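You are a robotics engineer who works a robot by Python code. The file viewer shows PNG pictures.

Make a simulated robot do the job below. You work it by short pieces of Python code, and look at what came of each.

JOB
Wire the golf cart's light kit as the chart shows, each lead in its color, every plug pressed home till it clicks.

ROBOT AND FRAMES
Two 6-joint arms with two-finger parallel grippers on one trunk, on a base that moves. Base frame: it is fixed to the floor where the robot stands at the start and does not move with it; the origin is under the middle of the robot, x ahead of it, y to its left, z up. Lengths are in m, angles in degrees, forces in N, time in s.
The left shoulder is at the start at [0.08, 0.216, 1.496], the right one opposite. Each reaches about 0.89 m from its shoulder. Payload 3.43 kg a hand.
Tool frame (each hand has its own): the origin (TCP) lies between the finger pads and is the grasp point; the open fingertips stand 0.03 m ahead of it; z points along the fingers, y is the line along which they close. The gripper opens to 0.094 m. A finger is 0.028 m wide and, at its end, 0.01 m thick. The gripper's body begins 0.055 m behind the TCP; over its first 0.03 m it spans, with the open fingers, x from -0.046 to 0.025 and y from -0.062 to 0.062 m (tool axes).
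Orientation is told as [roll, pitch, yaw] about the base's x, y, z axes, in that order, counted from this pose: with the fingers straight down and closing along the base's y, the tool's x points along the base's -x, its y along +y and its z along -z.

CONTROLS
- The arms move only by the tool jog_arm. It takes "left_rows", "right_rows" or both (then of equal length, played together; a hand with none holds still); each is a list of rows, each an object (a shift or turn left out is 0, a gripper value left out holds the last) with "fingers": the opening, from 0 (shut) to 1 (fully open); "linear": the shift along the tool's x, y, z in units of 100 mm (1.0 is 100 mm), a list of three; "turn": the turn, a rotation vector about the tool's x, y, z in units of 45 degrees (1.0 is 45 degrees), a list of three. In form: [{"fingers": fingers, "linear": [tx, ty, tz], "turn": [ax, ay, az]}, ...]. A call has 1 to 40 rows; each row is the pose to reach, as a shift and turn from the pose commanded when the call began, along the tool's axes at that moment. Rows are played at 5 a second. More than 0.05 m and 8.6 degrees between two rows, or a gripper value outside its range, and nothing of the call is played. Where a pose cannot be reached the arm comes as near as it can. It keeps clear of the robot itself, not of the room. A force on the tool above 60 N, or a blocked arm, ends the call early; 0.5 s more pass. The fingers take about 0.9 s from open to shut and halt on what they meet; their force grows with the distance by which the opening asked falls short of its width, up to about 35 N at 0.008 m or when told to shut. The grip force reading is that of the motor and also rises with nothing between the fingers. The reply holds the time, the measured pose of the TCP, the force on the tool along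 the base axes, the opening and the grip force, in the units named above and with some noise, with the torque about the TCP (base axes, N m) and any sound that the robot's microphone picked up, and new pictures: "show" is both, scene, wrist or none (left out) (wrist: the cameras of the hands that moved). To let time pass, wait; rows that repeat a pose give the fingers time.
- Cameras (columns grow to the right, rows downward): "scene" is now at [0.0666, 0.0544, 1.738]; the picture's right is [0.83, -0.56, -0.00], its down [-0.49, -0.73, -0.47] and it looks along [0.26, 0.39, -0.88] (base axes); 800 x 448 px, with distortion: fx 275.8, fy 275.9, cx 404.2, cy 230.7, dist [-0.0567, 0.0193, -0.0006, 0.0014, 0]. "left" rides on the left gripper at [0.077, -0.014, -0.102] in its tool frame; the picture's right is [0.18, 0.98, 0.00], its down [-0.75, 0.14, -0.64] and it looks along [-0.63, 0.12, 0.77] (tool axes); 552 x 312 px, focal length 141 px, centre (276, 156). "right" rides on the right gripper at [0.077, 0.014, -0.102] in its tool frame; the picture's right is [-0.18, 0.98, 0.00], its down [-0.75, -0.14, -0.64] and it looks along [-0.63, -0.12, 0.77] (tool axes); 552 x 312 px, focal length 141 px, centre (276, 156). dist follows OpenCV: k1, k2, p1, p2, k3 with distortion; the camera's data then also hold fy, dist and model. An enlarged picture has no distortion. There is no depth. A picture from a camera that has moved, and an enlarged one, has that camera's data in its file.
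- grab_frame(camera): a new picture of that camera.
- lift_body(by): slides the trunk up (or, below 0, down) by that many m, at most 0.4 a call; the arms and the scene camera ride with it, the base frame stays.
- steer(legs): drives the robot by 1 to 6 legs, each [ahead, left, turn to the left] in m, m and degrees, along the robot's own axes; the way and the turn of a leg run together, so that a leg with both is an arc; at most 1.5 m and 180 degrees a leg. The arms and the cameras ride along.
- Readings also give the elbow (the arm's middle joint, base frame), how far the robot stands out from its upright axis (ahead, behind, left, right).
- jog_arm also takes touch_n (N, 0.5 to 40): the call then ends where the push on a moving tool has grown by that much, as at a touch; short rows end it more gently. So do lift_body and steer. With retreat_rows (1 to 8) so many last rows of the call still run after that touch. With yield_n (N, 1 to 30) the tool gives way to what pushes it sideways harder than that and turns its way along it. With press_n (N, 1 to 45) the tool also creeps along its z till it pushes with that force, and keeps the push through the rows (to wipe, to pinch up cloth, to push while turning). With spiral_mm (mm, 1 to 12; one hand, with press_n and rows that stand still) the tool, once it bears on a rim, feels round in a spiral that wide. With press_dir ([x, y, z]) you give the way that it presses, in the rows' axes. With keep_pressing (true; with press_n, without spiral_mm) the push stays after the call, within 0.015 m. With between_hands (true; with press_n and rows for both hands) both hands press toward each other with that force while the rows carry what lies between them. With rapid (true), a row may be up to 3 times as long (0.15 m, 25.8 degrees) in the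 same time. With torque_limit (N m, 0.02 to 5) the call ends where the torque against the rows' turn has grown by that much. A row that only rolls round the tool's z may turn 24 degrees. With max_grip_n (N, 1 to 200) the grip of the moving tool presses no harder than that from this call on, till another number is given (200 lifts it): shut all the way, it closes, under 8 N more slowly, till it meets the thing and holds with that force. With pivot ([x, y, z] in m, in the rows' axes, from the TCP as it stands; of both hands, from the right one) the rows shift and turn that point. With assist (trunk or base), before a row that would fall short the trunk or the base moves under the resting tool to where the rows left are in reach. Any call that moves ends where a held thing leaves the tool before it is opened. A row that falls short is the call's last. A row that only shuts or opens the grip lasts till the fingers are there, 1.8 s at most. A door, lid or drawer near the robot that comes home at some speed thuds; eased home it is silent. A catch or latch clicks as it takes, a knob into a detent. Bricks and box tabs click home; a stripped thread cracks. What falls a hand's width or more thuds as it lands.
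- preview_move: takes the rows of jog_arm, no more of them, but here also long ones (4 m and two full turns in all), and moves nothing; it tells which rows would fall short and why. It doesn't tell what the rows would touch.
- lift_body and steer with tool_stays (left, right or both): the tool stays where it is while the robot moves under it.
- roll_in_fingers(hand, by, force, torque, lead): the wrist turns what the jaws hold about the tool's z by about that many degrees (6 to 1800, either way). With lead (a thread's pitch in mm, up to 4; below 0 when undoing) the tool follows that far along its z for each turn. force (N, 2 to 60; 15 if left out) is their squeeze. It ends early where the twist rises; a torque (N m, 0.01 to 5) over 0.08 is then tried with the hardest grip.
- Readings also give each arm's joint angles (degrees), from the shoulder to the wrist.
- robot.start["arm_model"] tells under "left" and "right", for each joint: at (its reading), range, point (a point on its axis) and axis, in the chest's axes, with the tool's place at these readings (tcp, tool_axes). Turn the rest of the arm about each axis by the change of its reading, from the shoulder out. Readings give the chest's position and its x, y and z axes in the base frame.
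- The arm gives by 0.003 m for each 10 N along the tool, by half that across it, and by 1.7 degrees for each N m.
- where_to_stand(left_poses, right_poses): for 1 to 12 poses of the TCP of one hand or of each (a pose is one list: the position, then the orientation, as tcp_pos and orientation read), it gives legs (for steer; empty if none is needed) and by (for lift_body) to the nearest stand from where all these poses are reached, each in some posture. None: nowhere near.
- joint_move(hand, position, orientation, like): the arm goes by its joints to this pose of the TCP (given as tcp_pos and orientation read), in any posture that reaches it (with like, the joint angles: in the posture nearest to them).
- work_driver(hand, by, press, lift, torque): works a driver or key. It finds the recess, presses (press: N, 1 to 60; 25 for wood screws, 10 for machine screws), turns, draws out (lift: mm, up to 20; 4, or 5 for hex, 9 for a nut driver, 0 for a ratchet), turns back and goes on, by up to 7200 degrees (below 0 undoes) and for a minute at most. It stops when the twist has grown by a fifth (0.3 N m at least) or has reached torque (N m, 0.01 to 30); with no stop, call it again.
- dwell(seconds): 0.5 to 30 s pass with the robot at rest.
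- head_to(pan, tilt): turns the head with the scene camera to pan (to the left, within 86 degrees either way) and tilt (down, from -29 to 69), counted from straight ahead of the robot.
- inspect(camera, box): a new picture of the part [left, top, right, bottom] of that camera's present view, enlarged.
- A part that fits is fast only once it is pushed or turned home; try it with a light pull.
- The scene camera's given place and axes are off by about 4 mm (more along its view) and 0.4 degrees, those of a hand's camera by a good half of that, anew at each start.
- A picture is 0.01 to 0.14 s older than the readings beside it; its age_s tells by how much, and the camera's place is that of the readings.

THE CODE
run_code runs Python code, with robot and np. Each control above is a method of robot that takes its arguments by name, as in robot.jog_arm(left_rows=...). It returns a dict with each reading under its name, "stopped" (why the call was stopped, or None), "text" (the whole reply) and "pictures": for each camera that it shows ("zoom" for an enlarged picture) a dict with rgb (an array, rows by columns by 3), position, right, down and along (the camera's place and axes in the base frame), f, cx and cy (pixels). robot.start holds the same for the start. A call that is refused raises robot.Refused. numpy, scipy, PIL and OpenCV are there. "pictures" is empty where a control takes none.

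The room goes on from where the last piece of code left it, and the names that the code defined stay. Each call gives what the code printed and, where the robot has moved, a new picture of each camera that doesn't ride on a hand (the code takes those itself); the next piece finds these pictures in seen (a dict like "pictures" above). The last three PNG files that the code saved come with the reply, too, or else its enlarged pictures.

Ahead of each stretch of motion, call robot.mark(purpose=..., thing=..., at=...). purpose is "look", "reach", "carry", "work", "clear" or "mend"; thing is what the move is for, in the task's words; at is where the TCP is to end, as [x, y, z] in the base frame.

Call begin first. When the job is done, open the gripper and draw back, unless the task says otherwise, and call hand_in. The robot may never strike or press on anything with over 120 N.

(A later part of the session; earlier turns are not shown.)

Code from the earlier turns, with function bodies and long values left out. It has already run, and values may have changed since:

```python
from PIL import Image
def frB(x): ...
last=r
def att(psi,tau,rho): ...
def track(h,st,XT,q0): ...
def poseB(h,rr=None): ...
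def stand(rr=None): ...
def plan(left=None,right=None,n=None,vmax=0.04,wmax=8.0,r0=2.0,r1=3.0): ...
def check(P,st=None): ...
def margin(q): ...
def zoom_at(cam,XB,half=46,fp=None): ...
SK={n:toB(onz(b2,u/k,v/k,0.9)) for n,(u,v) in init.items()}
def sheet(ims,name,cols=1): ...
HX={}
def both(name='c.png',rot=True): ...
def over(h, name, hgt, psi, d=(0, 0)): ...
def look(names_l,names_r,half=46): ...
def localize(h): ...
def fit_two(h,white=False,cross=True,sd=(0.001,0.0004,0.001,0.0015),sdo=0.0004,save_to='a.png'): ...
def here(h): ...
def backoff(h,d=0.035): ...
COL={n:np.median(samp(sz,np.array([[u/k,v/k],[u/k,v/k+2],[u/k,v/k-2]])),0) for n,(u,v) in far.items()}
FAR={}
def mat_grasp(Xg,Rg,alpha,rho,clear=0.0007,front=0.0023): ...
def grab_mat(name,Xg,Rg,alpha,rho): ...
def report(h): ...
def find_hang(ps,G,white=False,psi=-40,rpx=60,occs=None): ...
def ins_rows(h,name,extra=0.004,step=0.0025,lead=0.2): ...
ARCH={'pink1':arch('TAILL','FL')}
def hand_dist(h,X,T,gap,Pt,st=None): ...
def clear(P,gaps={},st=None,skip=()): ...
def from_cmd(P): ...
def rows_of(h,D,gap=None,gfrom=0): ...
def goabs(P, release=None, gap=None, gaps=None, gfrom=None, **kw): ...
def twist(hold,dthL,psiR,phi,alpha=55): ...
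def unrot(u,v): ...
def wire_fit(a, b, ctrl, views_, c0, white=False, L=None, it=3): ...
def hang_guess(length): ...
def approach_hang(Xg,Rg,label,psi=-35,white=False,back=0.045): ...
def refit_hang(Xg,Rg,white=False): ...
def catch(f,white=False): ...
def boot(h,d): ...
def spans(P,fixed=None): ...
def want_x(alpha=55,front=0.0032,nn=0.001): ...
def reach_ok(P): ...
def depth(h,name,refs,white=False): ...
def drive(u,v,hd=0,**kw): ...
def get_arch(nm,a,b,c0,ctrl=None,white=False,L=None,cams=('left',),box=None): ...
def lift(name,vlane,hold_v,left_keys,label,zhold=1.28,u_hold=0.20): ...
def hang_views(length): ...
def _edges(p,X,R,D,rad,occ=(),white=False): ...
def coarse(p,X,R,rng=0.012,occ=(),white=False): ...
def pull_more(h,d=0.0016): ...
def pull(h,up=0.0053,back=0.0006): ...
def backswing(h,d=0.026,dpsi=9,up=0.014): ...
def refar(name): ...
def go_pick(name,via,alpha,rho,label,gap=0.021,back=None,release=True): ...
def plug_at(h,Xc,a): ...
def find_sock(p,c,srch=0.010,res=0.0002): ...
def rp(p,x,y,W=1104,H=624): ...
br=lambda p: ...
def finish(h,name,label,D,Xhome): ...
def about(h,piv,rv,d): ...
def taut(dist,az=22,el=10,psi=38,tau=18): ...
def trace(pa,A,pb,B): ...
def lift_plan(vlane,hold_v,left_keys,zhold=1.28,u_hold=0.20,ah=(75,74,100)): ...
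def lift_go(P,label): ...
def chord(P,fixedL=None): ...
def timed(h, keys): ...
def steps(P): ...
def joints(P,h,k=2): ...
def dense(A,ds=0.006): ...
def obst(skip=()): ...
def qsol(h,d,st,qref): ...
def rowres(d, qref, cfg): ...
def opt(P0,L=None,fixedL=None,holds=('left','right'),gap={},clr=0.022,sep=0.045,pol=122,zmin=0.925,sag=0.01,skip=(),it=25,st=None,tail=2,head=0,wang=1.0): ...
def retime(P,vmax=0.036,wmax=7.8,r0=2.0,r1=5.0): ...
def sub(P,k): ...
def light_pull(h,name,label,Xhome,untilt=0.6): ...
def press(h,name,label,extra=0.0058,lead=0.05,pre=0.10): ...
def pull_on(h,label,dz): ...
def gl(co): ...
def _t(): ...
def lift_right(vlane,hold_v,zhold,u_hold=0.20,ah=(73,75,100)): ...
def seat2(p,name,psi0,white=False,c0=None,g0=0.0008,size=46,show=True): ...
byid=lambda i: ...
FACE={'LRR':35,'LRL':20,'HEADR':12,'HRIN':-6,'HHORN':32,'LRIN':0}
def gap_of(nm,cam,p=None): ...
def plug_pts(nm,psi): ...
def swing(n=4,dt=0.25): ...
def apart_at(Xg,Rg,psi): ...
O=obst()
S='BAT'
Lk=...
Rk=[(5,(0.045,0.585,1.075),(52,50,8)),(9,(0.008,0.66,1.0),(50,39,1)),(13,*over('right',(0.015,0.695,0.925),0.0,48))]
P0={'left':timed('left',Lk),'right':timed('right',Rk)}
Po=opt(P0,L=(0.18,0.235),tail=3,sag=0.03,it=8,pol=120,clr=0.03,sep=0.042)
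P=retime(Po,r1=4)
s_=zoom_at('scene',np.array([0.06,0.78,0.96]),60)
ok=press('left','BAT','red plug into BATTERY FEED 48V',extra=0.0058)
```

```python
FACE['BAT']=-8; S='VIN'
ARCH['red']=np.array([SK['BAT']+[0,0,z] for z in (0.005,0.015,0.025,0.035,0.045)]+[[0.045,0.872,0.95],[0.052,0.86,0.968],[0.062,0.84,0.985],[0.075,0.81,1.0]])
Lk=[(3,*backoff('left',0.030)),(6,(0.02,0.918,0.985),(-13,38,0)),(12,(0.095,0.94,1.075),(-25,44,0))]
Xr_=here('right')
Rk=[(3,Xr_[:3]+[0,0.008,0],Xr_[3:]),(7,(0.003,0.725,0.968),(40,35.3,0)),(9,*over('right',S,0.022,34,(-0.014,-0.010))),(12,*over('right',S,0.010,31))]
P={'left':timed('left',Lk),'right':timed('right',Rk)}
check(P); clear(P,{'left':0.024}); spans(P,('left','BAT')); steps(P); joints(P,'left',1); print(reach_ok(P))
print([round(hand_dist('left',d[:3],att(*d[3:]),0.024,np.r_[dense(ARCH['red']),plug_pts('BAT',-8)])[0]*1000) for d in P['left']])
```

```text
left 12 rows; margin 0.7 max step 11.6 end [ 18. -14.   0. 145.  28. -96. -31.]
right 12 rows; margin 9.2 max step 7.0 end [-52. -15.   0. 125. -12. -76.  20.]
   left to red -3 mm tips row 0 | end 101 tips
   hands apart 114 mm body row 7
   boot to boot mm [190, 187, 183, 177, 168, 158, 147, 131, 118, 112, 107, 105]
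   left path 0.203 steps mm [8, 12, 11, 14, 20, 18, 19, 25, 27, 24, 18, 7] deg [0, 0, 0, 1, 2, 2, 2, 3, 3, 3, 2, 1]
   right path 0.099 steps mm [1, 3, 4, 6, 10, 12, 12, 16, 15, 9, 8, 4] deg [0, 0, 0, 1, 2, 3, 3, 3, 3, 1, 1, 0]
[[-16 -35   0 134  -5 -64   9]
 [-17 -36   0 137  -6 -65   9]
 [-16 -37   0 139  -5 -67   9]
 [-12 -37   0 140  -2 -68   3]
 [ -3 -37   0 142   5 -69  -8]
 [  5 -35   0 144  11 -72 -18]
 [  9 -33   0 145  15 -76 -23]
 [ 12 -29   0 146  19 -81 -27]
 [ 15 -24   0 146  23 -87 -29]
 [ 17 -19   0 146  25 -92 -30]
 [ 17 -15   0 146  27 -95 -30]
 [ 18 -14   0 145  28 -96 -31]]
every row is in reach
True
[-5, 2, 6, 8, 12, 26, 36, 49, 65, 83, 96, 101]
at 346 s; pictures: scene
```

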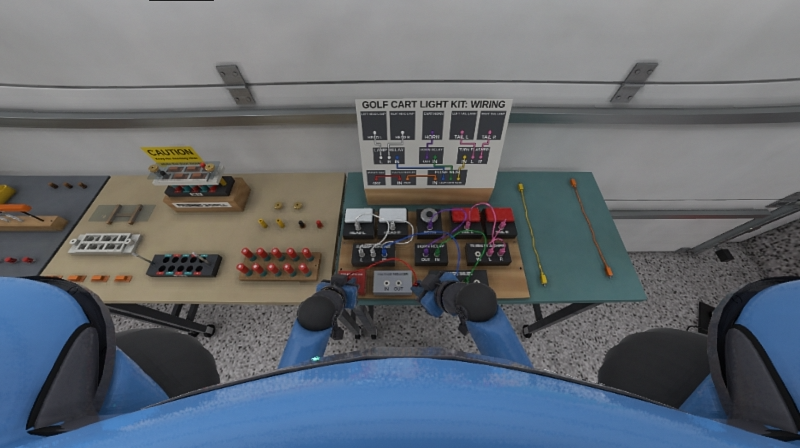

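```python
Lk=[(3,*backoff('left',0.033)),(6,(0.022,0.925,0.972),(-13,37,0)),(12,(0.125,0.945,1.075),(-27,44,0))]
P={'left':timed('left',Lk),'right':timed('right',Rk)}
check(P); clear(P,{'left':0.024}); steps(P); joints(P,'left',2); assert reach_ok(P)
cl=[round(hand_dist('left',d[:3],att(*d[3:]),0.024,np.r_[dense(ARCH['red']),plug_pts('BAT',-8)])[0]*1000) for d in P['left']]; print(cl); assert min(cl[2:])>=6
robot.mark(purpose='carry',thing='red lead to VOLTAGE REDUCER IN',at=frB(P['right'][-1,:3]).tolist())
goabs(P,release='left',gap=0.024)
look(['VOUT','VIN','HIN'],['VIN+VOUT']); localize('left'); localize('right')
HX['right'],_=fit_two('right',sd=(0.0008,0.0003,0.0008,0.001),save_to=None); HX['right'],_=fit_two('right',sd=(0.0006,0.0003,0.0006,0.0008),save_to='a.png'); report('right'); ins_rows('right','VIN');
```

```text
left 12 rows; margin 4.4 max step 13.1 end [ 18.  -8.   0. 140.  29. -97. -31.]
right 12 rows; margin 9.2 max step 7.0 end [-52. -15.   0. 125. -12. -76.  20.]
   left to red -1 mm tips row 0 | end 116 fingers
   hands apart 115 mm body row 2
   left path 0.231 steps mm [10, 13, 10, 13, 21, 17, 20, 30, 34, 31, 23, 9] deg [0, 0, 0, 1, 2, 2, 3, 3, 3, 3, 2, 1]
   right path 0.099 steps mm [1, 3, 4, 6, 10, 12, 12, 16, 15, 9, 8, 4] deg [0, 0, 0, 1, 2, 3, 3, 3, 3, 1, 1, 0]
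[[-16 -35   0 135  -5 -64   9]
 [-17 -37   0 139  -5 -67   9]
 [  0 -37   0 141   7 -69 -11]
 [ 11 -32   0 142  16 -76 -25]
 [ 16 -20   0 143  23 -88 -31]
 [ 17 -10   0 141  29 -96 -31]]
every row is in reach
[-4, 4, 8, 9, 13, 26, 35, 48, 69, 92, 109, 116]
t 349.9 stopped None stand [-0.3158  0.7206 -0.0198  1.3994]
  left [0.1245 0.9449 1.0733] [-26.4  43.9   0.4] F [ 0.4 -1.2 -0.4] gap 0.0244 0.0 q [17.3, -8.6, 0.0, 140.4, 28.8, -96.2, -31.5]
  right [0.0217 0.7629 0.943 ] [31.2 35.3  0.3] F [-0.1 -0.2  0.4] gap 0.0111 35.0 q [-51.9, -15.7, 0.0, 124.8, -12.1, -75.8, 20.3]
  > left joints allow a turn about the tool's z of: [140.0, -200.0]
  > right joints allow a turn about the tool's z of: [150.0, -190.0]
   left measured - commanded mm [-0.1 -0.  -1.3] deg [0.19 0.01 0.2 ] 5
   right measured - commanded mm [ 0.2 -0.2 -0.3] deg [0.09 0.04 0.01] 3
right 452 [('VOUT', [1.4, 0.2], 0.91), ('VIN', [1.4, 0.3], 0.91)]
right located: shift mm [-0.45  0.09 -0.59] turn 0.01 n 2 rms 0.14
right in hand [-6.64 -0.15 31.84 55.08  0.    0.  ] n 45 0 rms 0.6
right in hand [-6.67 -0.15 31.9  55.14  0.    0.  ] n 48 0 rms 0.56
right plug front clear of fingertips mm 2.44 tip edge middle at n 6.56
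tip over socket mm [0.02 0.31 9.  ] axis [ 0.005  0.006 -1.   ]
at 350 s; pictures: scene, a.png
```

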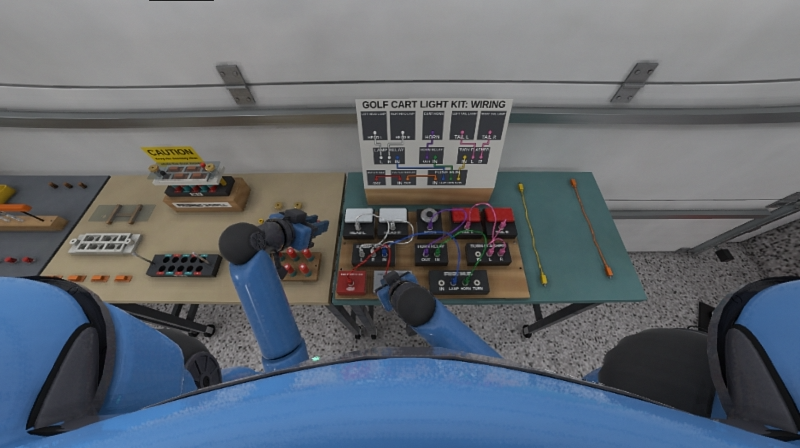

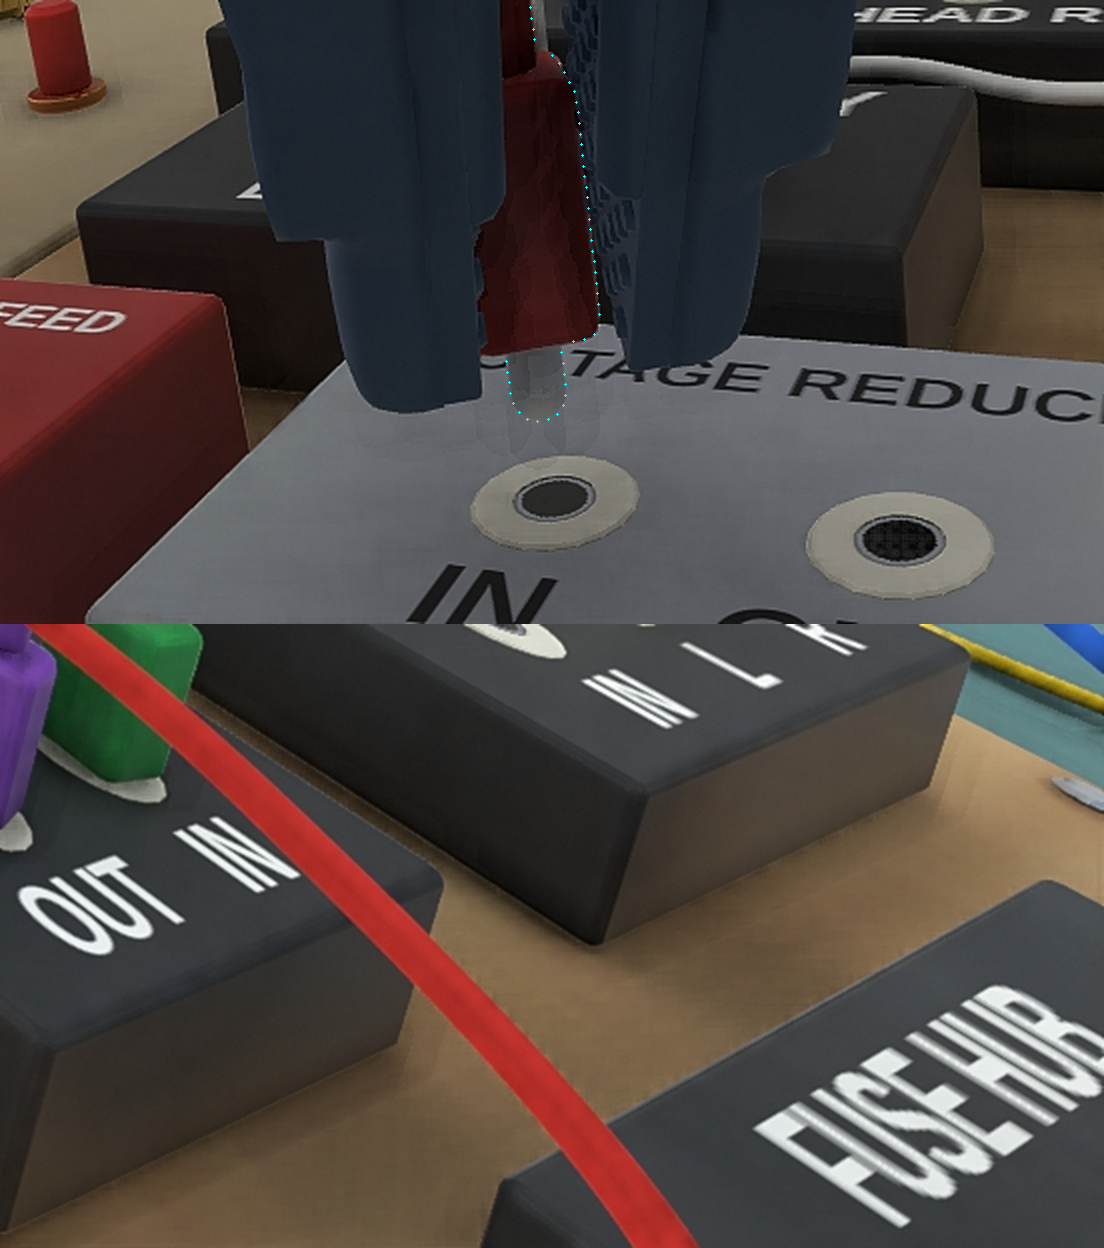

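```python
ok=press('right','VIN','red plug into VOLTAGE REDUCER IN',extra=0.0062); print(ok)
depth('right','VIN',['VOUT'])
both()
```

```text
tip over socket mm [0.02 0.31 9.  ] axis [ 0.005  0.006 -1.   ]
t 352.0 stopped None stand [-0.3166  0.7192 -0.0271  1.3993]
  left [0.1244 0.9443 1.0724] [-26.3  44.    0.4] F [-0.3 -0.1  0.2] gap 0.0244 0.1 q [17.3, -8.7, 0.0, 140.4, 28.8, -96.0, -31.6]
  right [0.0224 0.7638 0.9238] [30.9 34.9 -0.4] F [ 0.2 -0.9 11.6] gap 0.0111 35.2 q [-51.8, -15.8, 0.0, 121.5, -12.3, -73.0, 20.7]
  > right joints allow a turn about the tool's z of: [150.0, -190.0]
  > heard: snap
   right measured - commanded mm [-0.1  0.3  5.1] deg [ 0.3  -0.71  0.17] 4
from home mm [ 0.47  0.9  -0.5 ]
t 352.9 stopped None stand [-0.3158  0.7216 -0.0198  1.4001]
  left [0.1244 0.9447 1.0739] [-26.6  44.    0.3] F [-0.6  0.5 -1.2] gap 0.0244 0.1 q [17.3, -8.6, 0.0, 140.5, 28.8, -96.1, -31.5]
  right [0.022  0.7638 0.924 ] [31.4 34.7  0.4] F [-3.6  0.9 -0.3] gap 0.0111 34.8 q [-51.5, -15.9, 0.0, 121.6, -11.8, -73.0, 20.6]
  > right joints allow a turn about the tool's z of: [150.0, -190.0]
   right measured - commanded mm [ 0.1  0.7 -0.8] deg [0.1  0.44 0.07] 5
after pull, from home mm [ 0.12  0.92 -0.27]
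True
right located: shift mm [-0.03 -0.63 -0.39] turn 0.01 n 1 rms 0.04
right in hand [-6.92 -0.07 31.77 55.16  0.    0.  ] n 35 0 rms 0.54
VIN front face over socket mm [0.47 0.42 0.12]
at 353 s; pictures: scene, a.png, c.png
```

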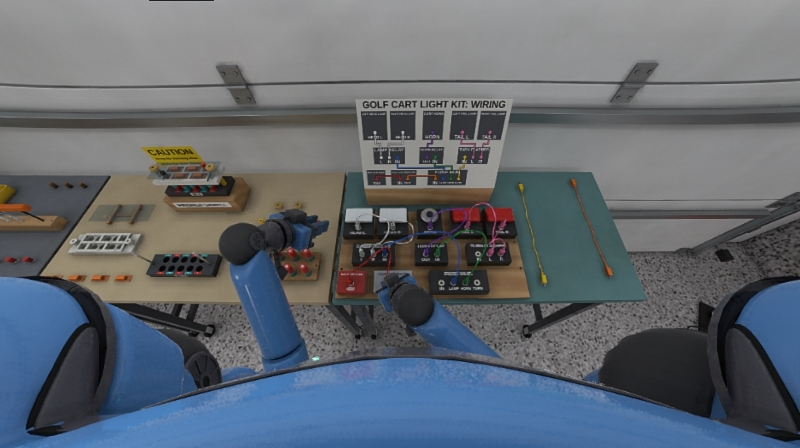

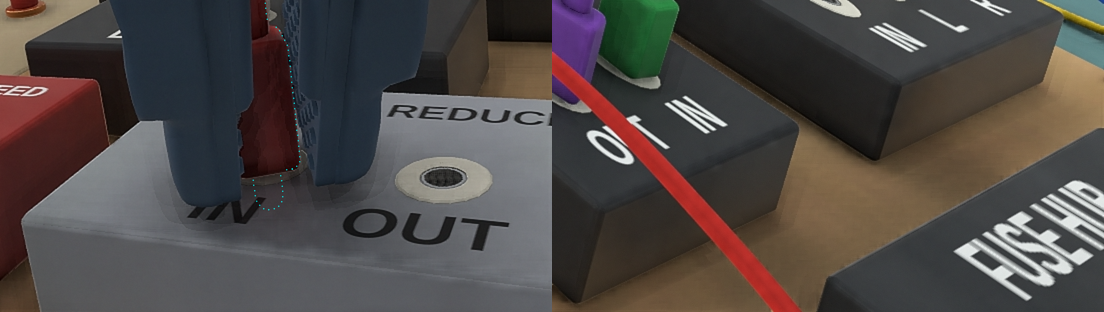

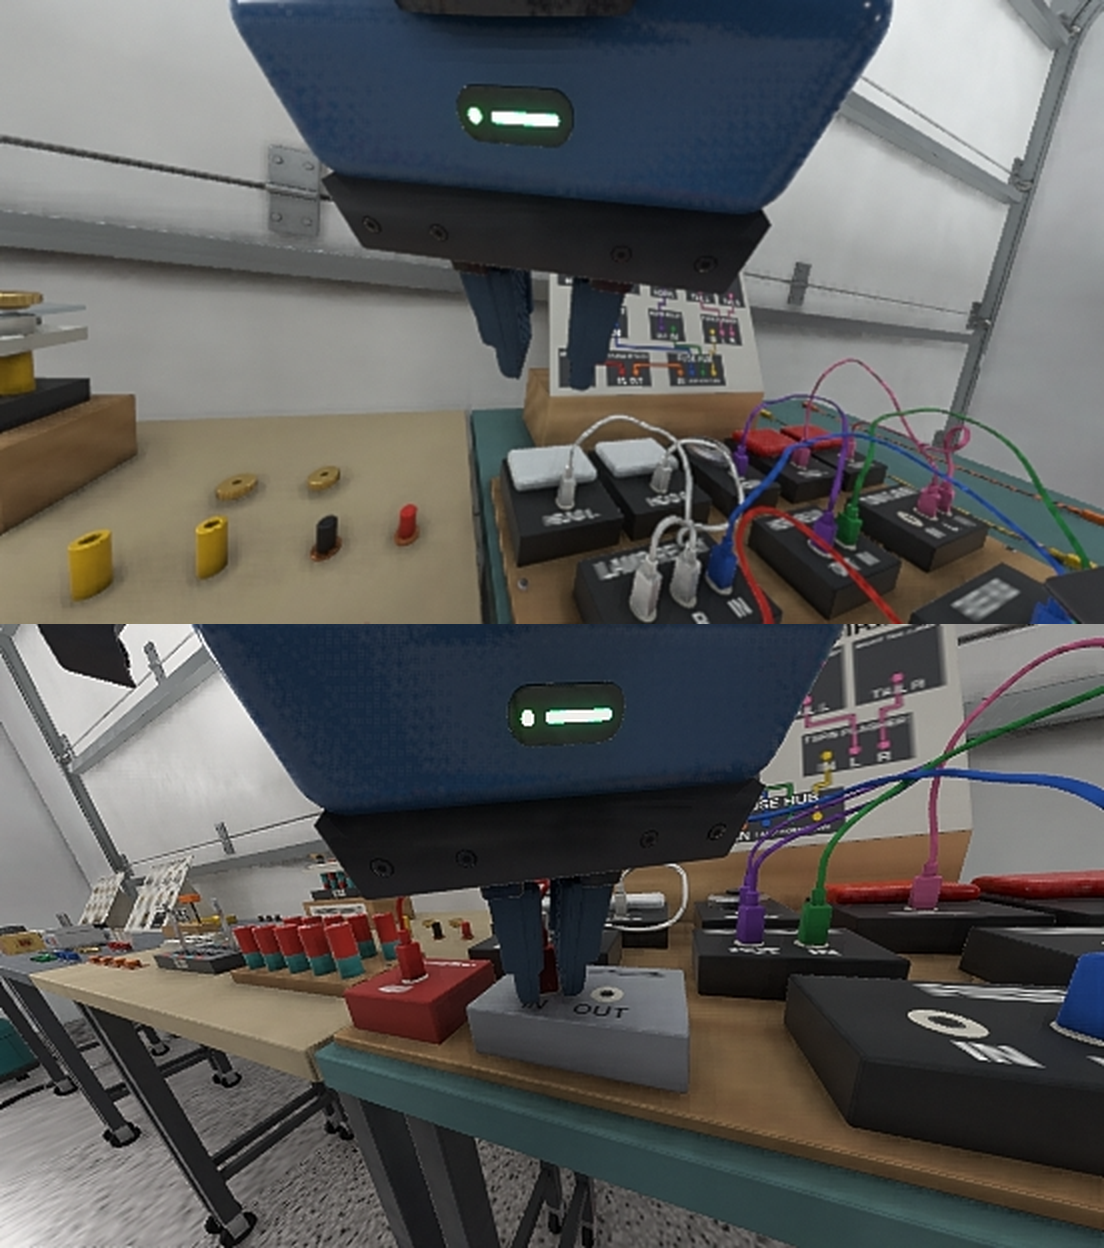

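```python
pull_on('right','red plug in VOLTAGE REDUCER IN',0.0014)
depth('right','VIN',['VOUT']); FACE['VIN']=31
get_arch('red','BAT','VIN',COL['red'],ctrl=[[0.05,0.865,0.96],[0.072,0.84,0.98],[0.095,0.805,0.985],[0.10,0.775,0.982],[0.08,0.76,0.972],[0.052,0.768,0.952]],L=0.263,cams=('left',))
name='orange'; refar(name); Xp,ap=mat_grasp(*FAR[name],55,180)
def _t():
  for v0 in (0.55,0.57,0.59,0.60):
    st=(-0.315,v0,0,1.40)
    Q=track('right',st,[(Xp+[0,0,0.022],att(*ap)),(Xp,att(*ap))],[25,30,0,50,40,-30,130]); print(v0,np.round(Q).tolist(),[round(margin(q),1) for q in Q])
    print('   HIN',[(psi,round(track('right',st,[(over('right','HIN',0.0,psi)[0],att(*over('right','HIN',0.0,psi)[1]))],last['right_joint angles'])[0,0])) for psi in (15,20,25,30)])
    print('   VOUT',[(psi,np.round(track('left',st,[(over('left','VOUT',0.0,psi)[0],att(*over('left','VOUT',0.0,psi)[1]))],[0,-30,0,130,0,-70,0])[0,[0,1,3]]).tolist()) for psi in (-10,0,10)])
_t()
```

```text
t 353.4 stopped None stand [-0.3145  0.7215 -0.0271  1.4   ]
  left [0.1251 0.9447 1.073 ] [-26.5  43.9   0.3] F [0.3 0.4 0.2] gap 0.0244 0.2 q [17.3, -8.6, 0.0, 140.5, 28.8, -96.1, -31.5]
  right [0.0227 0.7638 0.9245] [31.3 34.4  0.3] F [-2.1  2.1 -3.8] gap 0.0111 35.4 q [-51.6, -15.7, 0.0, 121.7, -11.8, -73.6, 20.6]
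  > right joints allow a turn about the tool's z of: [150.0, -190.0]
   right measured - commanded mm [ 0.8  0.7 -1.7] deg [-0.09  0.7   0.03] 6
from home [0.8  0.94 0.23]
right located: shift mm [-0.28 -0.47 -0.84] turn 0.01 n 1 rms 0.06
right in hand [-6.7  -0.06 31.75 55.21  0.    0.  ] n 33 0 rms 0.58
VIN front face over socket mm [ 0.59  0.38 -0.07]
red [[0.056, 0.853, 0.958], [0.07, 0.818, 0.991], [0.104, 0.795, 0.973], [0.107, 0.765, 0.958], [0.063, 0.769, 0.954]]
plug [0.4367 0.0975 0.5903] n 92 rms 0.41
0.55 [[26.0, 34.0, 0.0, 43.0, 42.0, -33.0, 126.0], [26.0, 37.0, 0.0, 34.0, 50.0, -29.0, 117.0]] [np.float64(29.5), np.float64(19.8)]
   HIN [(15, -60), (20, -58), (25, -56), (30, -54)]
   VOUT [(-10, [-0.0, -35.0, 135.0]), (0, [-10.0, -35.0, 135.0]), (10, [-19.0, -33.0, 134.0])]
0.57 [[28.0, 37.0, 0.0, 38.0, 46.0, -33.0, 121.0], [28.0, 42.0, 0.0, 26.0, 58.0, -28.0, 108.0]] [np.float64(24.3), np.float64(11.5)]
   HIN [(15, -58), (20, -56), (25, -54), (30, -51)]
   VOUT [(-10, [-8.0, -34.0, 135.0]), (0, [-18.0, -34.0, 135.0]), (10, [-26.0, -32.0, 134.0])]
0.59 [[30.0, 41.0, 0.0, 31.0, 52.0, -32.0, 114.0], [nan, nan, nan, nan, nan, nan, nan]] [np.float64(17.3), np.float64(nan)]
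   HIN [(15, -56), (20, -54), (25, -51), (30, -48)]
   VOUT [(-10, [-16.0, -34.0, 134.0]), (0, [-25.0, -33.0, 134.0]), (10, [-32.0, -30.0, 133.0])]
0.6 [[31.0, 44.0, 0.0, 26.0, 55.0, -31.0, 110.0], [nan, nan, nan, nan, nan, nan, nan]] [np.float64(12.4), np.float64(nan)]
   HIN [(15, -55), (20, -52), (25, -49), (30, -47)]
   VOUT [(-10, [-20.0, -33.0, 134.0]), (0, [-28.0, -32.0, 133.0]), (10, [-35.0, -29.0, 132.0])]
at 353 s; pictures: scene, a.png, c.png, b.png
```

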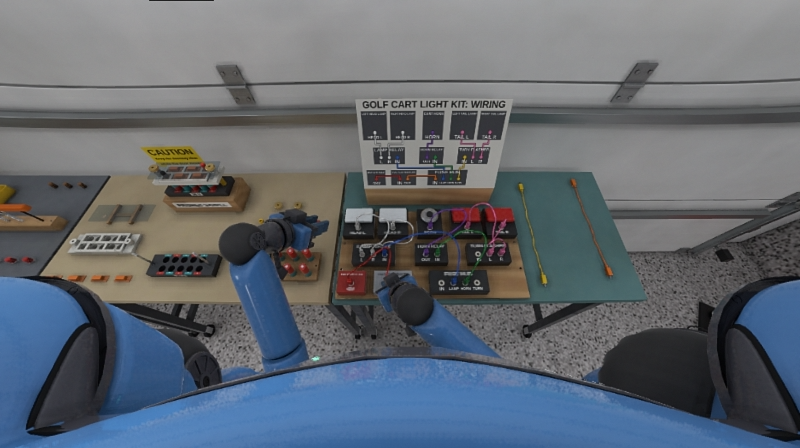

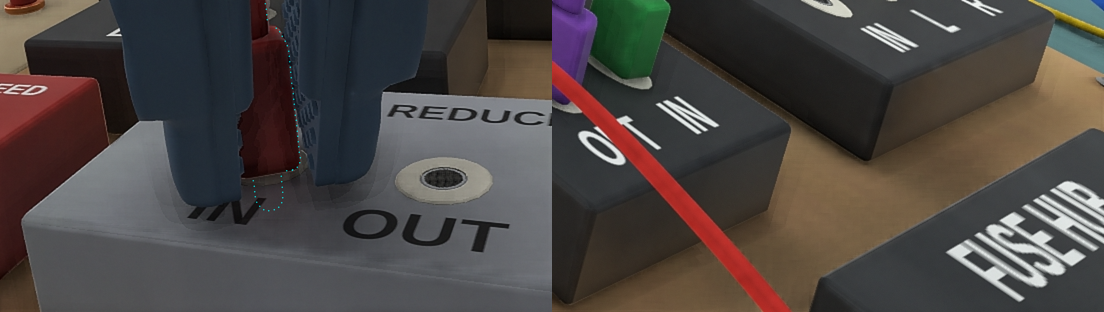

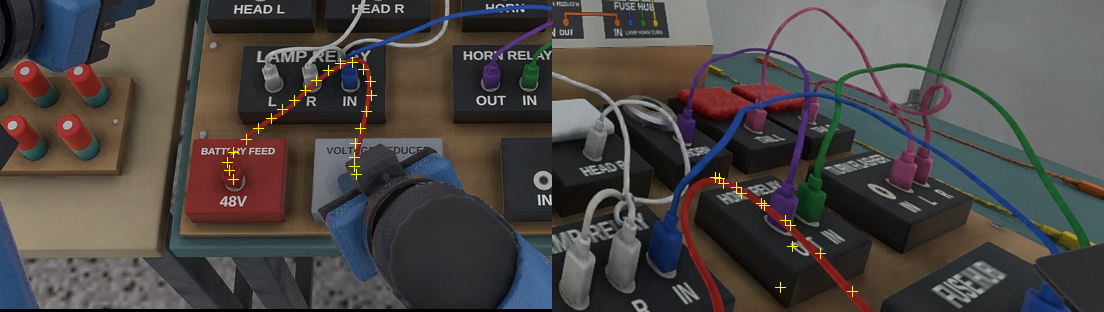

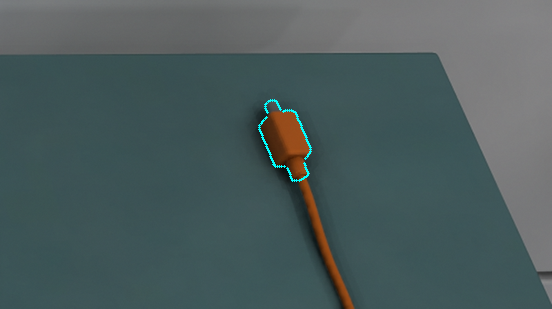

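```python
ARCH['plugs']=np.concatenate([plug_pts(n_,FACE[n_]) for n_ in ('HHORN','HLAMP','VIN','BAT')])
bk=backswing('right',0.030,7,0.02)
P=plan(right=[bk,((-0.006,0.715,0.963),(31,37,2))],vmax=0.03,r0=3,r1=2); check(P); clear(P,{'right':0.021}); joints(P,'right',1); print(np.round(P['right'],3)); assert reach_ok(P)
O=obst(); d=P['right'][-1]; s0=stand()
print('right',min(round(hand_dist('right',d[:3]+[0,dv,0],att(*d[3:]),0.021,O,(s0[0],s0[1]+dv,s0[2],s0[3]))[0]*1000) for dv in np.arange(-0.17,0,0.01)))
d=here('left'); print('left',min(round(hand_dist('left',d[:3]+[0,dv,0],att(*d[3:]),0.024,O,(s0[0],s0[1]+dv,s0[2],s0[3]))[0]*1000) for dv in np.arange(-0.17,0,0.01)))
```

```text
right 5 rows; margin 12.4 max step 5.9 end [-50. -25.   0. 135. -12. -74.  20.]
   right to plugs -5 mm tips row 0 | end 51 tips
   right to red 1 mm tips row 0 | end 46 tips
   hands apart 162 mm body row 0
[[-51 -16   0 123 -10 -74  18]
 [-50 -19   0 126  -8 -74  14]
 [-49 -22   0 131  -7 -75  12]
 [-49 -25   0 134 -10 -74  18]
 [-50 -25   0 135 -12 -74  20]]
[[ 0.018  0.762  0.928 33.219 34.414  0.311]
 [ 0.006  0.755  0.936 36.954 34.414  0.311]
 [-0.004  0.737  0.951 37.51  34.78   0.549]
 [-0.006  0.72   0.96  32.911 36.453  1.642]
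 [-0.006  0.715  0.963 31.    37.     2.   ]]
every row is in reach
right 16
left 70
at 353 s; pictures: scene
```

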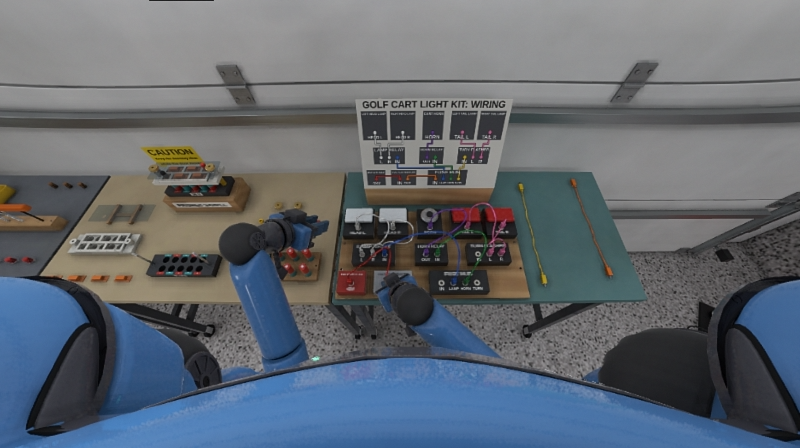

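```python
P=plan(right=[bk,((-0.012,0.718,0.962),(38,36,1))],vmax=0.03,r0=3,r1=2); check(P); assert reach_ok(P)
robot.mark(purpose='clear',thing='red plug in VOLTAGE REDUCER IN',at=frB(P['right'][-1,:3]).tolist())
goabs(P,release='right',gap=0.021)
ims=[gap_of(n_,'right')[0] for n_ in ('VIN','BAT')]
robot.mark(purpose='reach',thing='orange lead',at=frB(here('right')[:3]+[0,-0.168,0]).tolist())
drive(-0.315,0.553)
ims+=[gap_of(n_,'right')[0] for n_ in ('HLAMP','HHORN')]; sheet(ims,'c.png',4)
u_,v_=FAR[name][0][:2]
via=[((0.006,0.48,0.972),(31,39,8)),((0.06,0.38,1.0),(21,44,30)),((0.16,0.27,1.02),(11,49,80)),((u_-0.085,v_+0.028,0.98),(1,55,160))]
P=plan(right=via+[(Xp+[0,0,0.022],ap)],vmax=0.042,wmax=8.3); check(P); clear(P); print(reach_ok(P))
```

```text
right 4 rows; margin 12.0 max step 5.4 end [-47. -26.   0. 135.  -6. -74.  10.]
every row is in reach
t 355.3 stopped None stand [-0.3146  0.7212 -0.0198  1.4001]
  left [0.125  0.9445 1.073 ] [-26.5  43.9   0.3] F [ 0.5  0.5 -0.4] gap 0.0244 0.0 q [17.3, -8.6, 0.0, 140.4, 28.8, -96.1, -31.5]
  right [-0.0117  0.7188  0.9631] [37.8 35.6  0.8] F [ 0.7  0.2 -0.2] gap 0.0213 0.1 q [-47.9, -25.2, 0.0, 135.1, -6.1, -74.7, 10.6]
  > right joints allow a turn about the tool's z of: [160.0, -180.0]
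   right measured - commanded mm [0.2 0.7 0.9] deg [-0.25  0.16  0.  ] 7
VIN right gap 0.55 +- 0.11 face 33 side 0.03 tilt [0.7 0.5] inl 34 / 40 ring shift mm [-0.72 -0.08] px/mm 3.7
BAT right gap 0.36 +- 0.07 face -9 side -0.05 tilt [0.2 0.2] inl 68 / 70 ring shift mm [-1.18 -0.45] px/mm 2.9
t 357.4 stopped None stand [-0.3161  0.5558 -0.3514  1.4007]
  left [0.1251 0.7751 1.0738] [-26.6  43.9   0.5] F [0.1 0.4 0.1] gap 0.0244 0.0 q [17.2, -8.6, 0.0, 140.5, 28.8, -96.1, -31.4]
  right [-0.0134  0.552   0.9635] [37.5 35.8  0.9] F [0.3 0.5 0.3] gap 0.0213 0.0 q [-48.0, -25.2, 0.0, 135.1, -6.1, -74.7, 10.7]
HLAMP right gap 0.7 +- 0.08 face 20 side -0.06 tilt [0.4 0.1] inl 76 / 80 ring shift mm [0.42 0.7 ] px/mm 3.9
HHORN right gap 0.29 +- 0.09 face 31 side -0.01 tilt [0.6 0.1] inl 58 / 58 ring shift mm [0.65 0.77] px/mm 4.1
right 28 rows; margin 6.0 max step 13.1 end [ 26.  36.   0.  41.  44. -33. 124.]
   right to green 23 mm tips row 0 | end 286 forearm
   hands apart 206 mm forearm row 0
every row is in reach
True
at 357 s; pictures: scene, c.png
```

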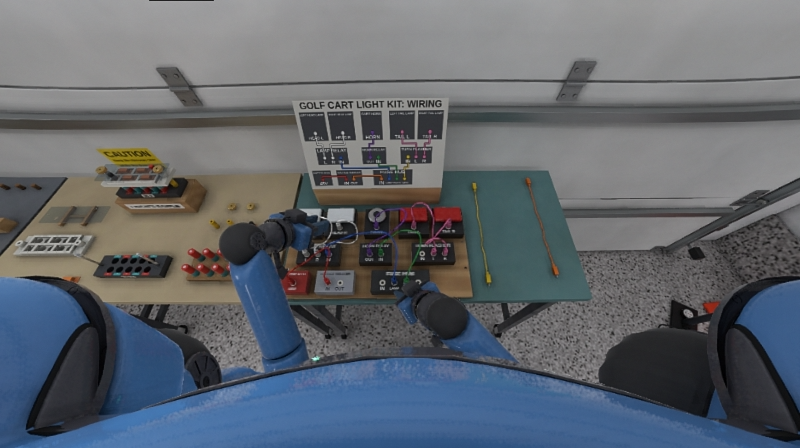

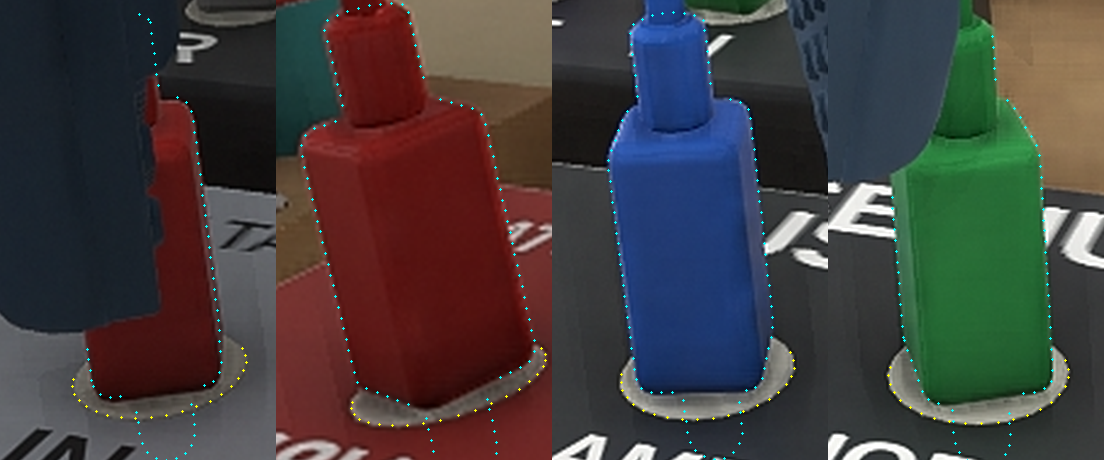

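```python
Xg,Rg=go_pick(name,via,55,180,'orange lead, far plug',release=False)
```

```text
[0.4145 0.0973 0.8794] [  0.5903  55.     180.    ]
right 28 rows; margin 6.0 max step 13.1 end [ 26.  36.   0.  41.  44. -33. 124.]
   right to green 23 mm tips row 0 | end 286 forearm
   hands apart 206 mm forearm row 0
every row is in reach
t 364.0 stopped None stand [-0.3165  0.5562 -0.3405  1.4007]
  left [0.1251 0.7776 1.0732] [-26.7  44.    0.4] F [0.6 0.8 0. ] gap 0.0244 0.1 q [17.2, -8.6, 0.0, 140.5, 28.8, -96.1, -31.4]
  right [0.4141 0.0988 0.9008] [  0.7  54.9 179.8] F [ 0.   0.3 -0.3] gap 0.0213 0.1 q [26.3, 35.4, 0.0, 41.8, 43.2, -33.3, 125.1]
  > right joints allow a turn about the tool's z of: [40.0, -290.0]
   right measured - commanded mm [-0.7  0.3 -0.4] deg [-0.08  0.06  0.12] 2
plug [0.4373 0.0979 0.8213] n 76 rms 0.44
at 364 s; pictures: scene, a.png
```

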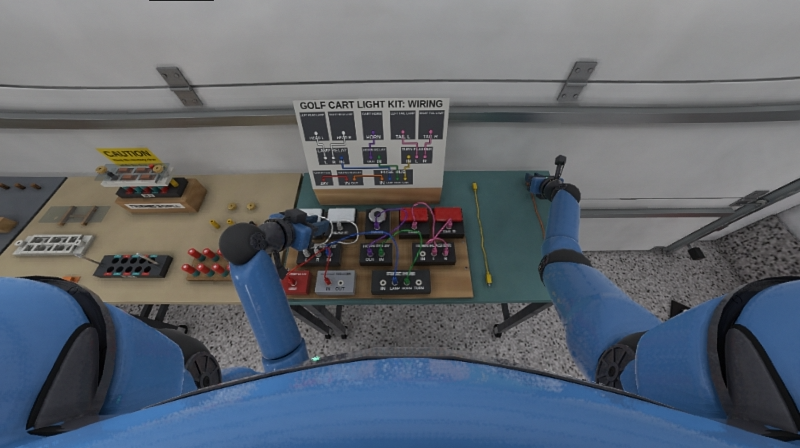

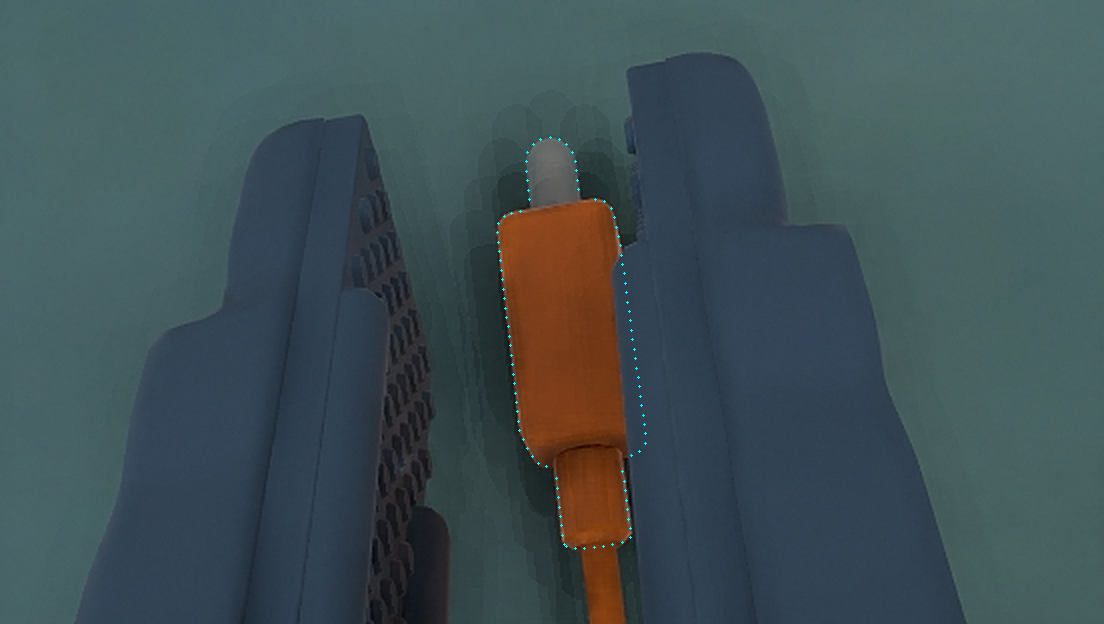

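```python
print(grab_mat(name,Xg-Rg[:,0]*0.0010,Rg,55,180))
Rk=lift_right(0.097,0.28,1.29,u_hold=0.205,ah=(71,75,100))
Lk=[((0.14,0.67,1.09),(-31,46,0)),((0.15,0.55,1.103),(-38,48,0)),((0.152,0.45,1.085),(-43,46,0)),((0.155,0.375,1.035),(-45,38,0)),((0.158,0.34,1.0),(-45,35,0))]
P=plan(left=Lk,right=Rk,vmax=0.031,r1=8); check(P); clear(P,{'left':0.044}); print(reach_ok(P))
```

```text
t 365.5 stopped None stand [-0.3165  0.5561 -0.3405  1.4007]
  left [0.1251 0.7776 1.0732] [-26.7  44.    0.4] F [-0.7 -0.1  0.2] gap 0.0244 0.2 q [17.2, -8.6, 0.0, 140.5, 28.8, -96.1, -31.4]
  right [0.4146 0.0964 0.8805] [  0.8  54.9 179.8] F [-0.4  0.7  0.7] gap 0.0213 0.1 q [26.5, 38.9, 0.0, 31.4, 51.8, -28.7, 114.9]
  > right joints allow a turn about the tool's z of: [60.0, -280.0]
   right measured - commanded mm [-0.2 -0.7  0.5] deg [-0.16  0.13  0.14] 3
off mm [ 0.6 -1.2  1.1]
t 366.5 stopped None stand [-0.3168  0.5563 -0.3405  1.4008]
  left [0.1249 0.7777 1.0733] [-26.7  44.    0.4] F [ 0.7 -0.   1.3] gap 0.0244 0.0 q [17.2, -8.6, 0.0, 140.5, 28.8, -96.1, -31.4]
  right [0.414  0.0965 0.8809] [  0.6  55.4 179.8] F [-1.1 -0.2  1.4] gap 0.011 35.0 q [26.6, 38.6, 0.0, 31.6, 52.9, -28.5, 113.9]
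  > right joints allow a turn about the tool's z of: [60.0, -280.0]
   right measured - commanded mm [-0.7 -0.4  0.4] deg [-0.12 -0.27 -0.02] 4
in hand [-7.55 -0.05 32.74 55.53] from [-7.72  0.   32.44 55.35] n 56 rms 0.59
right plug front clear of fingertips mm 2.76 tip edge middle at n 7.78
True
left 26 rows; margin 5.8 max step 4.7 end [-48.  20.   0.  93.  -2. -79.   3.]
right 26 rows; margin 2.5 max step 10.5 end [  33.   33.    0.  109.   92. -110.   60.]
   left to pink1 29 mm tips row 14 | end 65 body
   hands apart 136 mm body row 25
every row is in reach
True
at 367 s; pictures: scene, a.png
```

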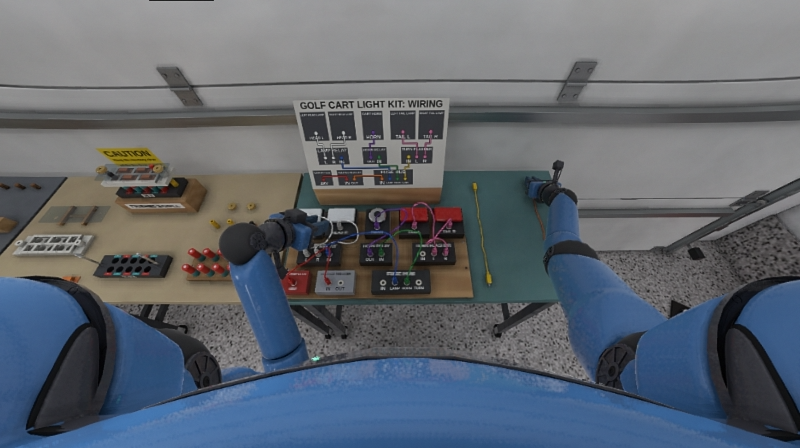

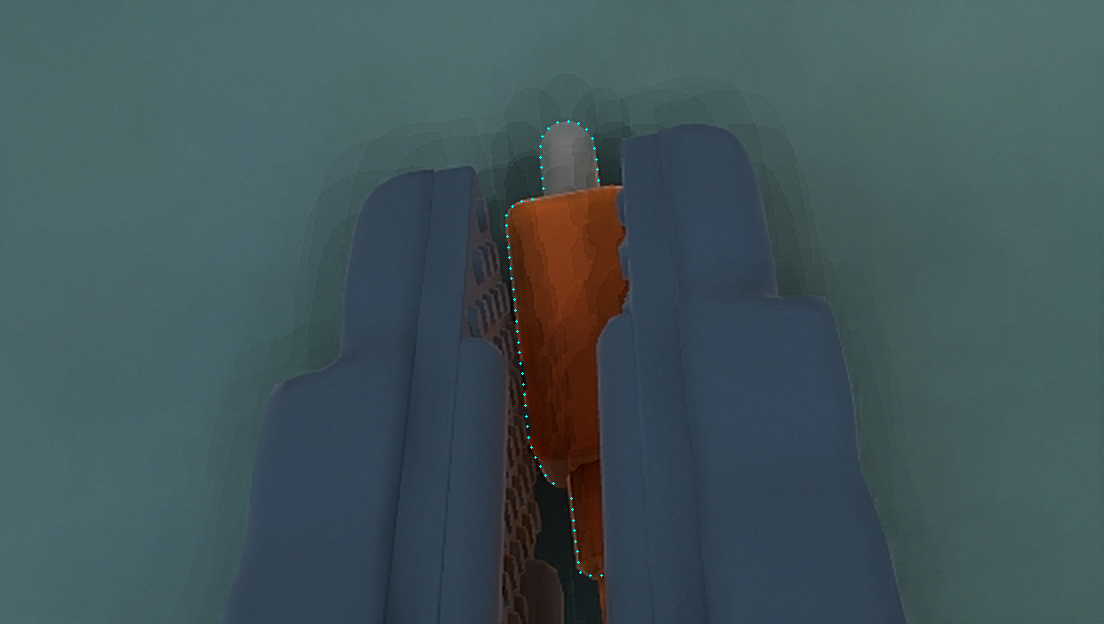

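```python
lift_go(P,'orange lead')
G,ps=hang_views(0.352); print(swing(3)); G,ps=hang_views(0.352)
```

```text
every row is in reach
t 372.0 stopped None stand [-0.3164  0.556  -0.3405  1.4007]
  left [0.1567 0.3422 0.9987] [-44.6  35.    0.3] F [-0.3 -0.4  0.1] gap 0.0441 0.1 q [-47.9, 19.7, 0.0, 94.1, -2.1, -78.9, 3.1]
  right [0.2056 0.2793 1.2899] [ 70.9  75.3 100.3] F [-0.5 -0.  -0.5] gap 0.011 34.9 q [32.9, 32.6, 0.0, 109.2, 91.7, -110.2, 60.6]
  > left joints allow a turn about the tool's z of: [170.0, -170.0]
  > right joints allow a turn about the tool's z of: [110.0, -230.0]
   left measured - commanded mm [-1.   1.1 -0.5] deg [ 0.06 -0.07  0.07] 2
   right measured - commanded mm [ 0.3 -0.1 -0.2] deg [ 0.33  0.15 -0.13] 5
guess [0.2397 0.2436 0.9743]
[[419.4, 200.9], [419.4, 200.8], [419.4, 200.8]]
guess [0.2397 0.2436 0.9743]
at 375 s; pictures: scene, a.png
```

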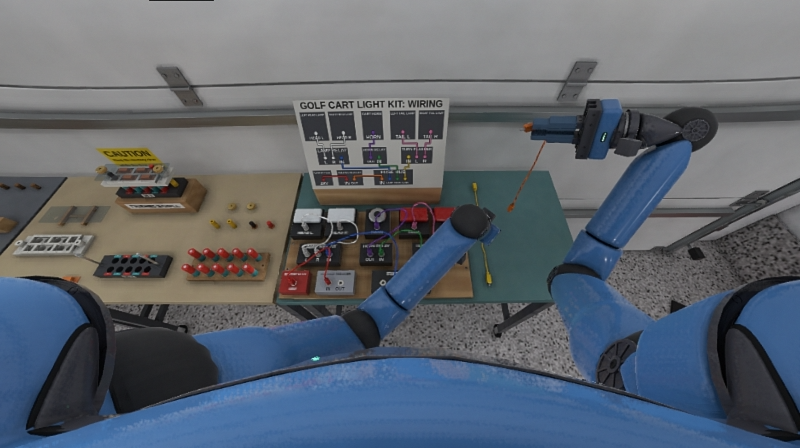

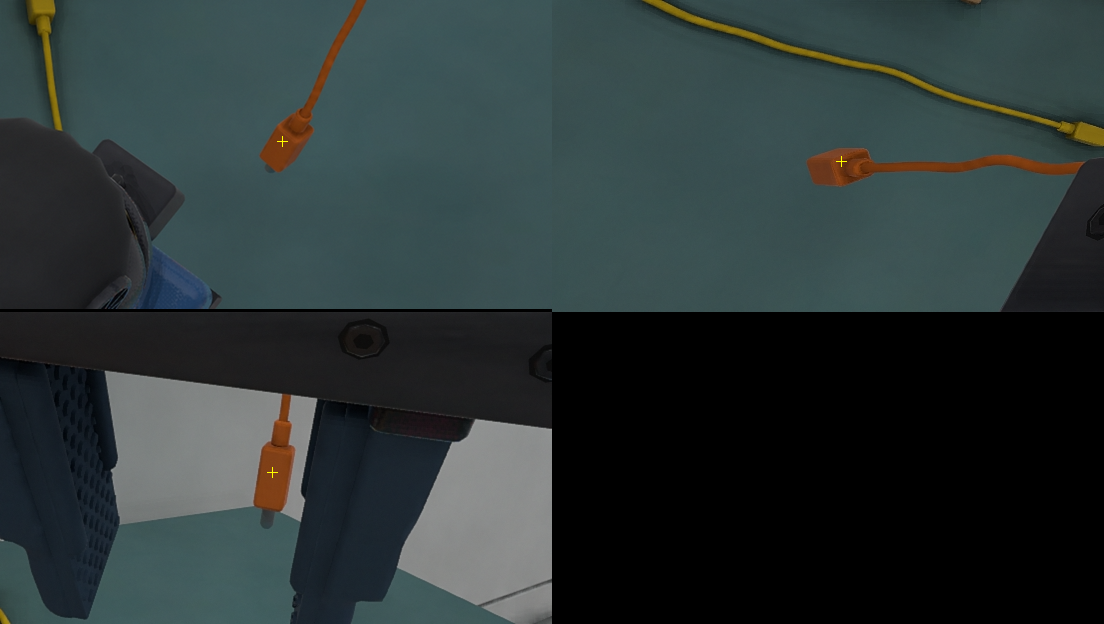

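```python
Xg,Rg=find_hang(ps,G,rpx=70)
assert np.linalg.norm(Xg-G)<0.02
d_,q_=apart_at(Xg,Rg,-40); print(d_,q_); assert d_[0]>0.028 and q_[0,0]>-54
f=approach_hang(Xg,Rg,'orange lead, hanging plug',psi=-40)
```

```text
blob [0.2406 0.2416 0.973 ] [0.3 0.3 0.3]
plug [0.2415 0.2405 0.9711] axis [ 0.031  0.004 -1.   ] face -50.1 n [75, 66, 101] rms 0.22 off [ 1.6  0.  -0.1  0.7]
plug [0.2415 0.2405 0.9711] axis [ 0.03   0.004 -1.   ] face -50.1 n [75, 66, 101] rms 0.22 off [ 1.6  0.  -0.1  0.7]
plug [0.2408 0.241  0.9721] axis [ 0.034  0.001 -0.999] face -48.9 n [75, 66, 100] rms 0.34 off [ 1.   0.2 -0.  -0. ]
(np.float64(0.08072539151218382), 'forearm') [[-48.  39.   0.  61.  -0. -64.  -2.]]
[0.2291 0.2543 0.9939] [-47.9848  35.9579   2.556 ]
left 7 rows; margin 37.0 max step 6.9 end [-48.  39.   0.  61.  -0. -64.  -2.]
   hands apart 81 mm forearm row 6
t 377.4 stopped None stand [-0.3165  0.5561 -0.3405  1.4007]
  left [0.2282 0.2533 0.9955] [-48.3  35.9   2.1] F [ 0.   0.9 -0.4] gap 0.0441 0.2 q [-47.7, 38.6, 0.0, 61.9, 0.2, -64.7, -2.4]
  right [0.2056 0.2793 1.2898] [ 70.9  75.3 100.3] F [-0.5  0.5  0.3] gap 0.011 34.8 q [32.9, 32.6, 0.0, 109.1, 91.7, -110.2, 60.6]
  > left joints allow a turn about the tool's z of: [170.0, -170.0]
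   left measured - commanded mm [-0.6 -0.7  1. ] deg [-0.07  0.16  0.01] 3
plug [0.2422 0.2423 0.9709] axis [ 0.034  0.013 -0.999] face -51.0 n [99] rms 0.51 off []
plug in tool mm [ 0.3  3.1 30.3] slant 54.8
at 377 s; pictures: scene, b.png, a.png
```

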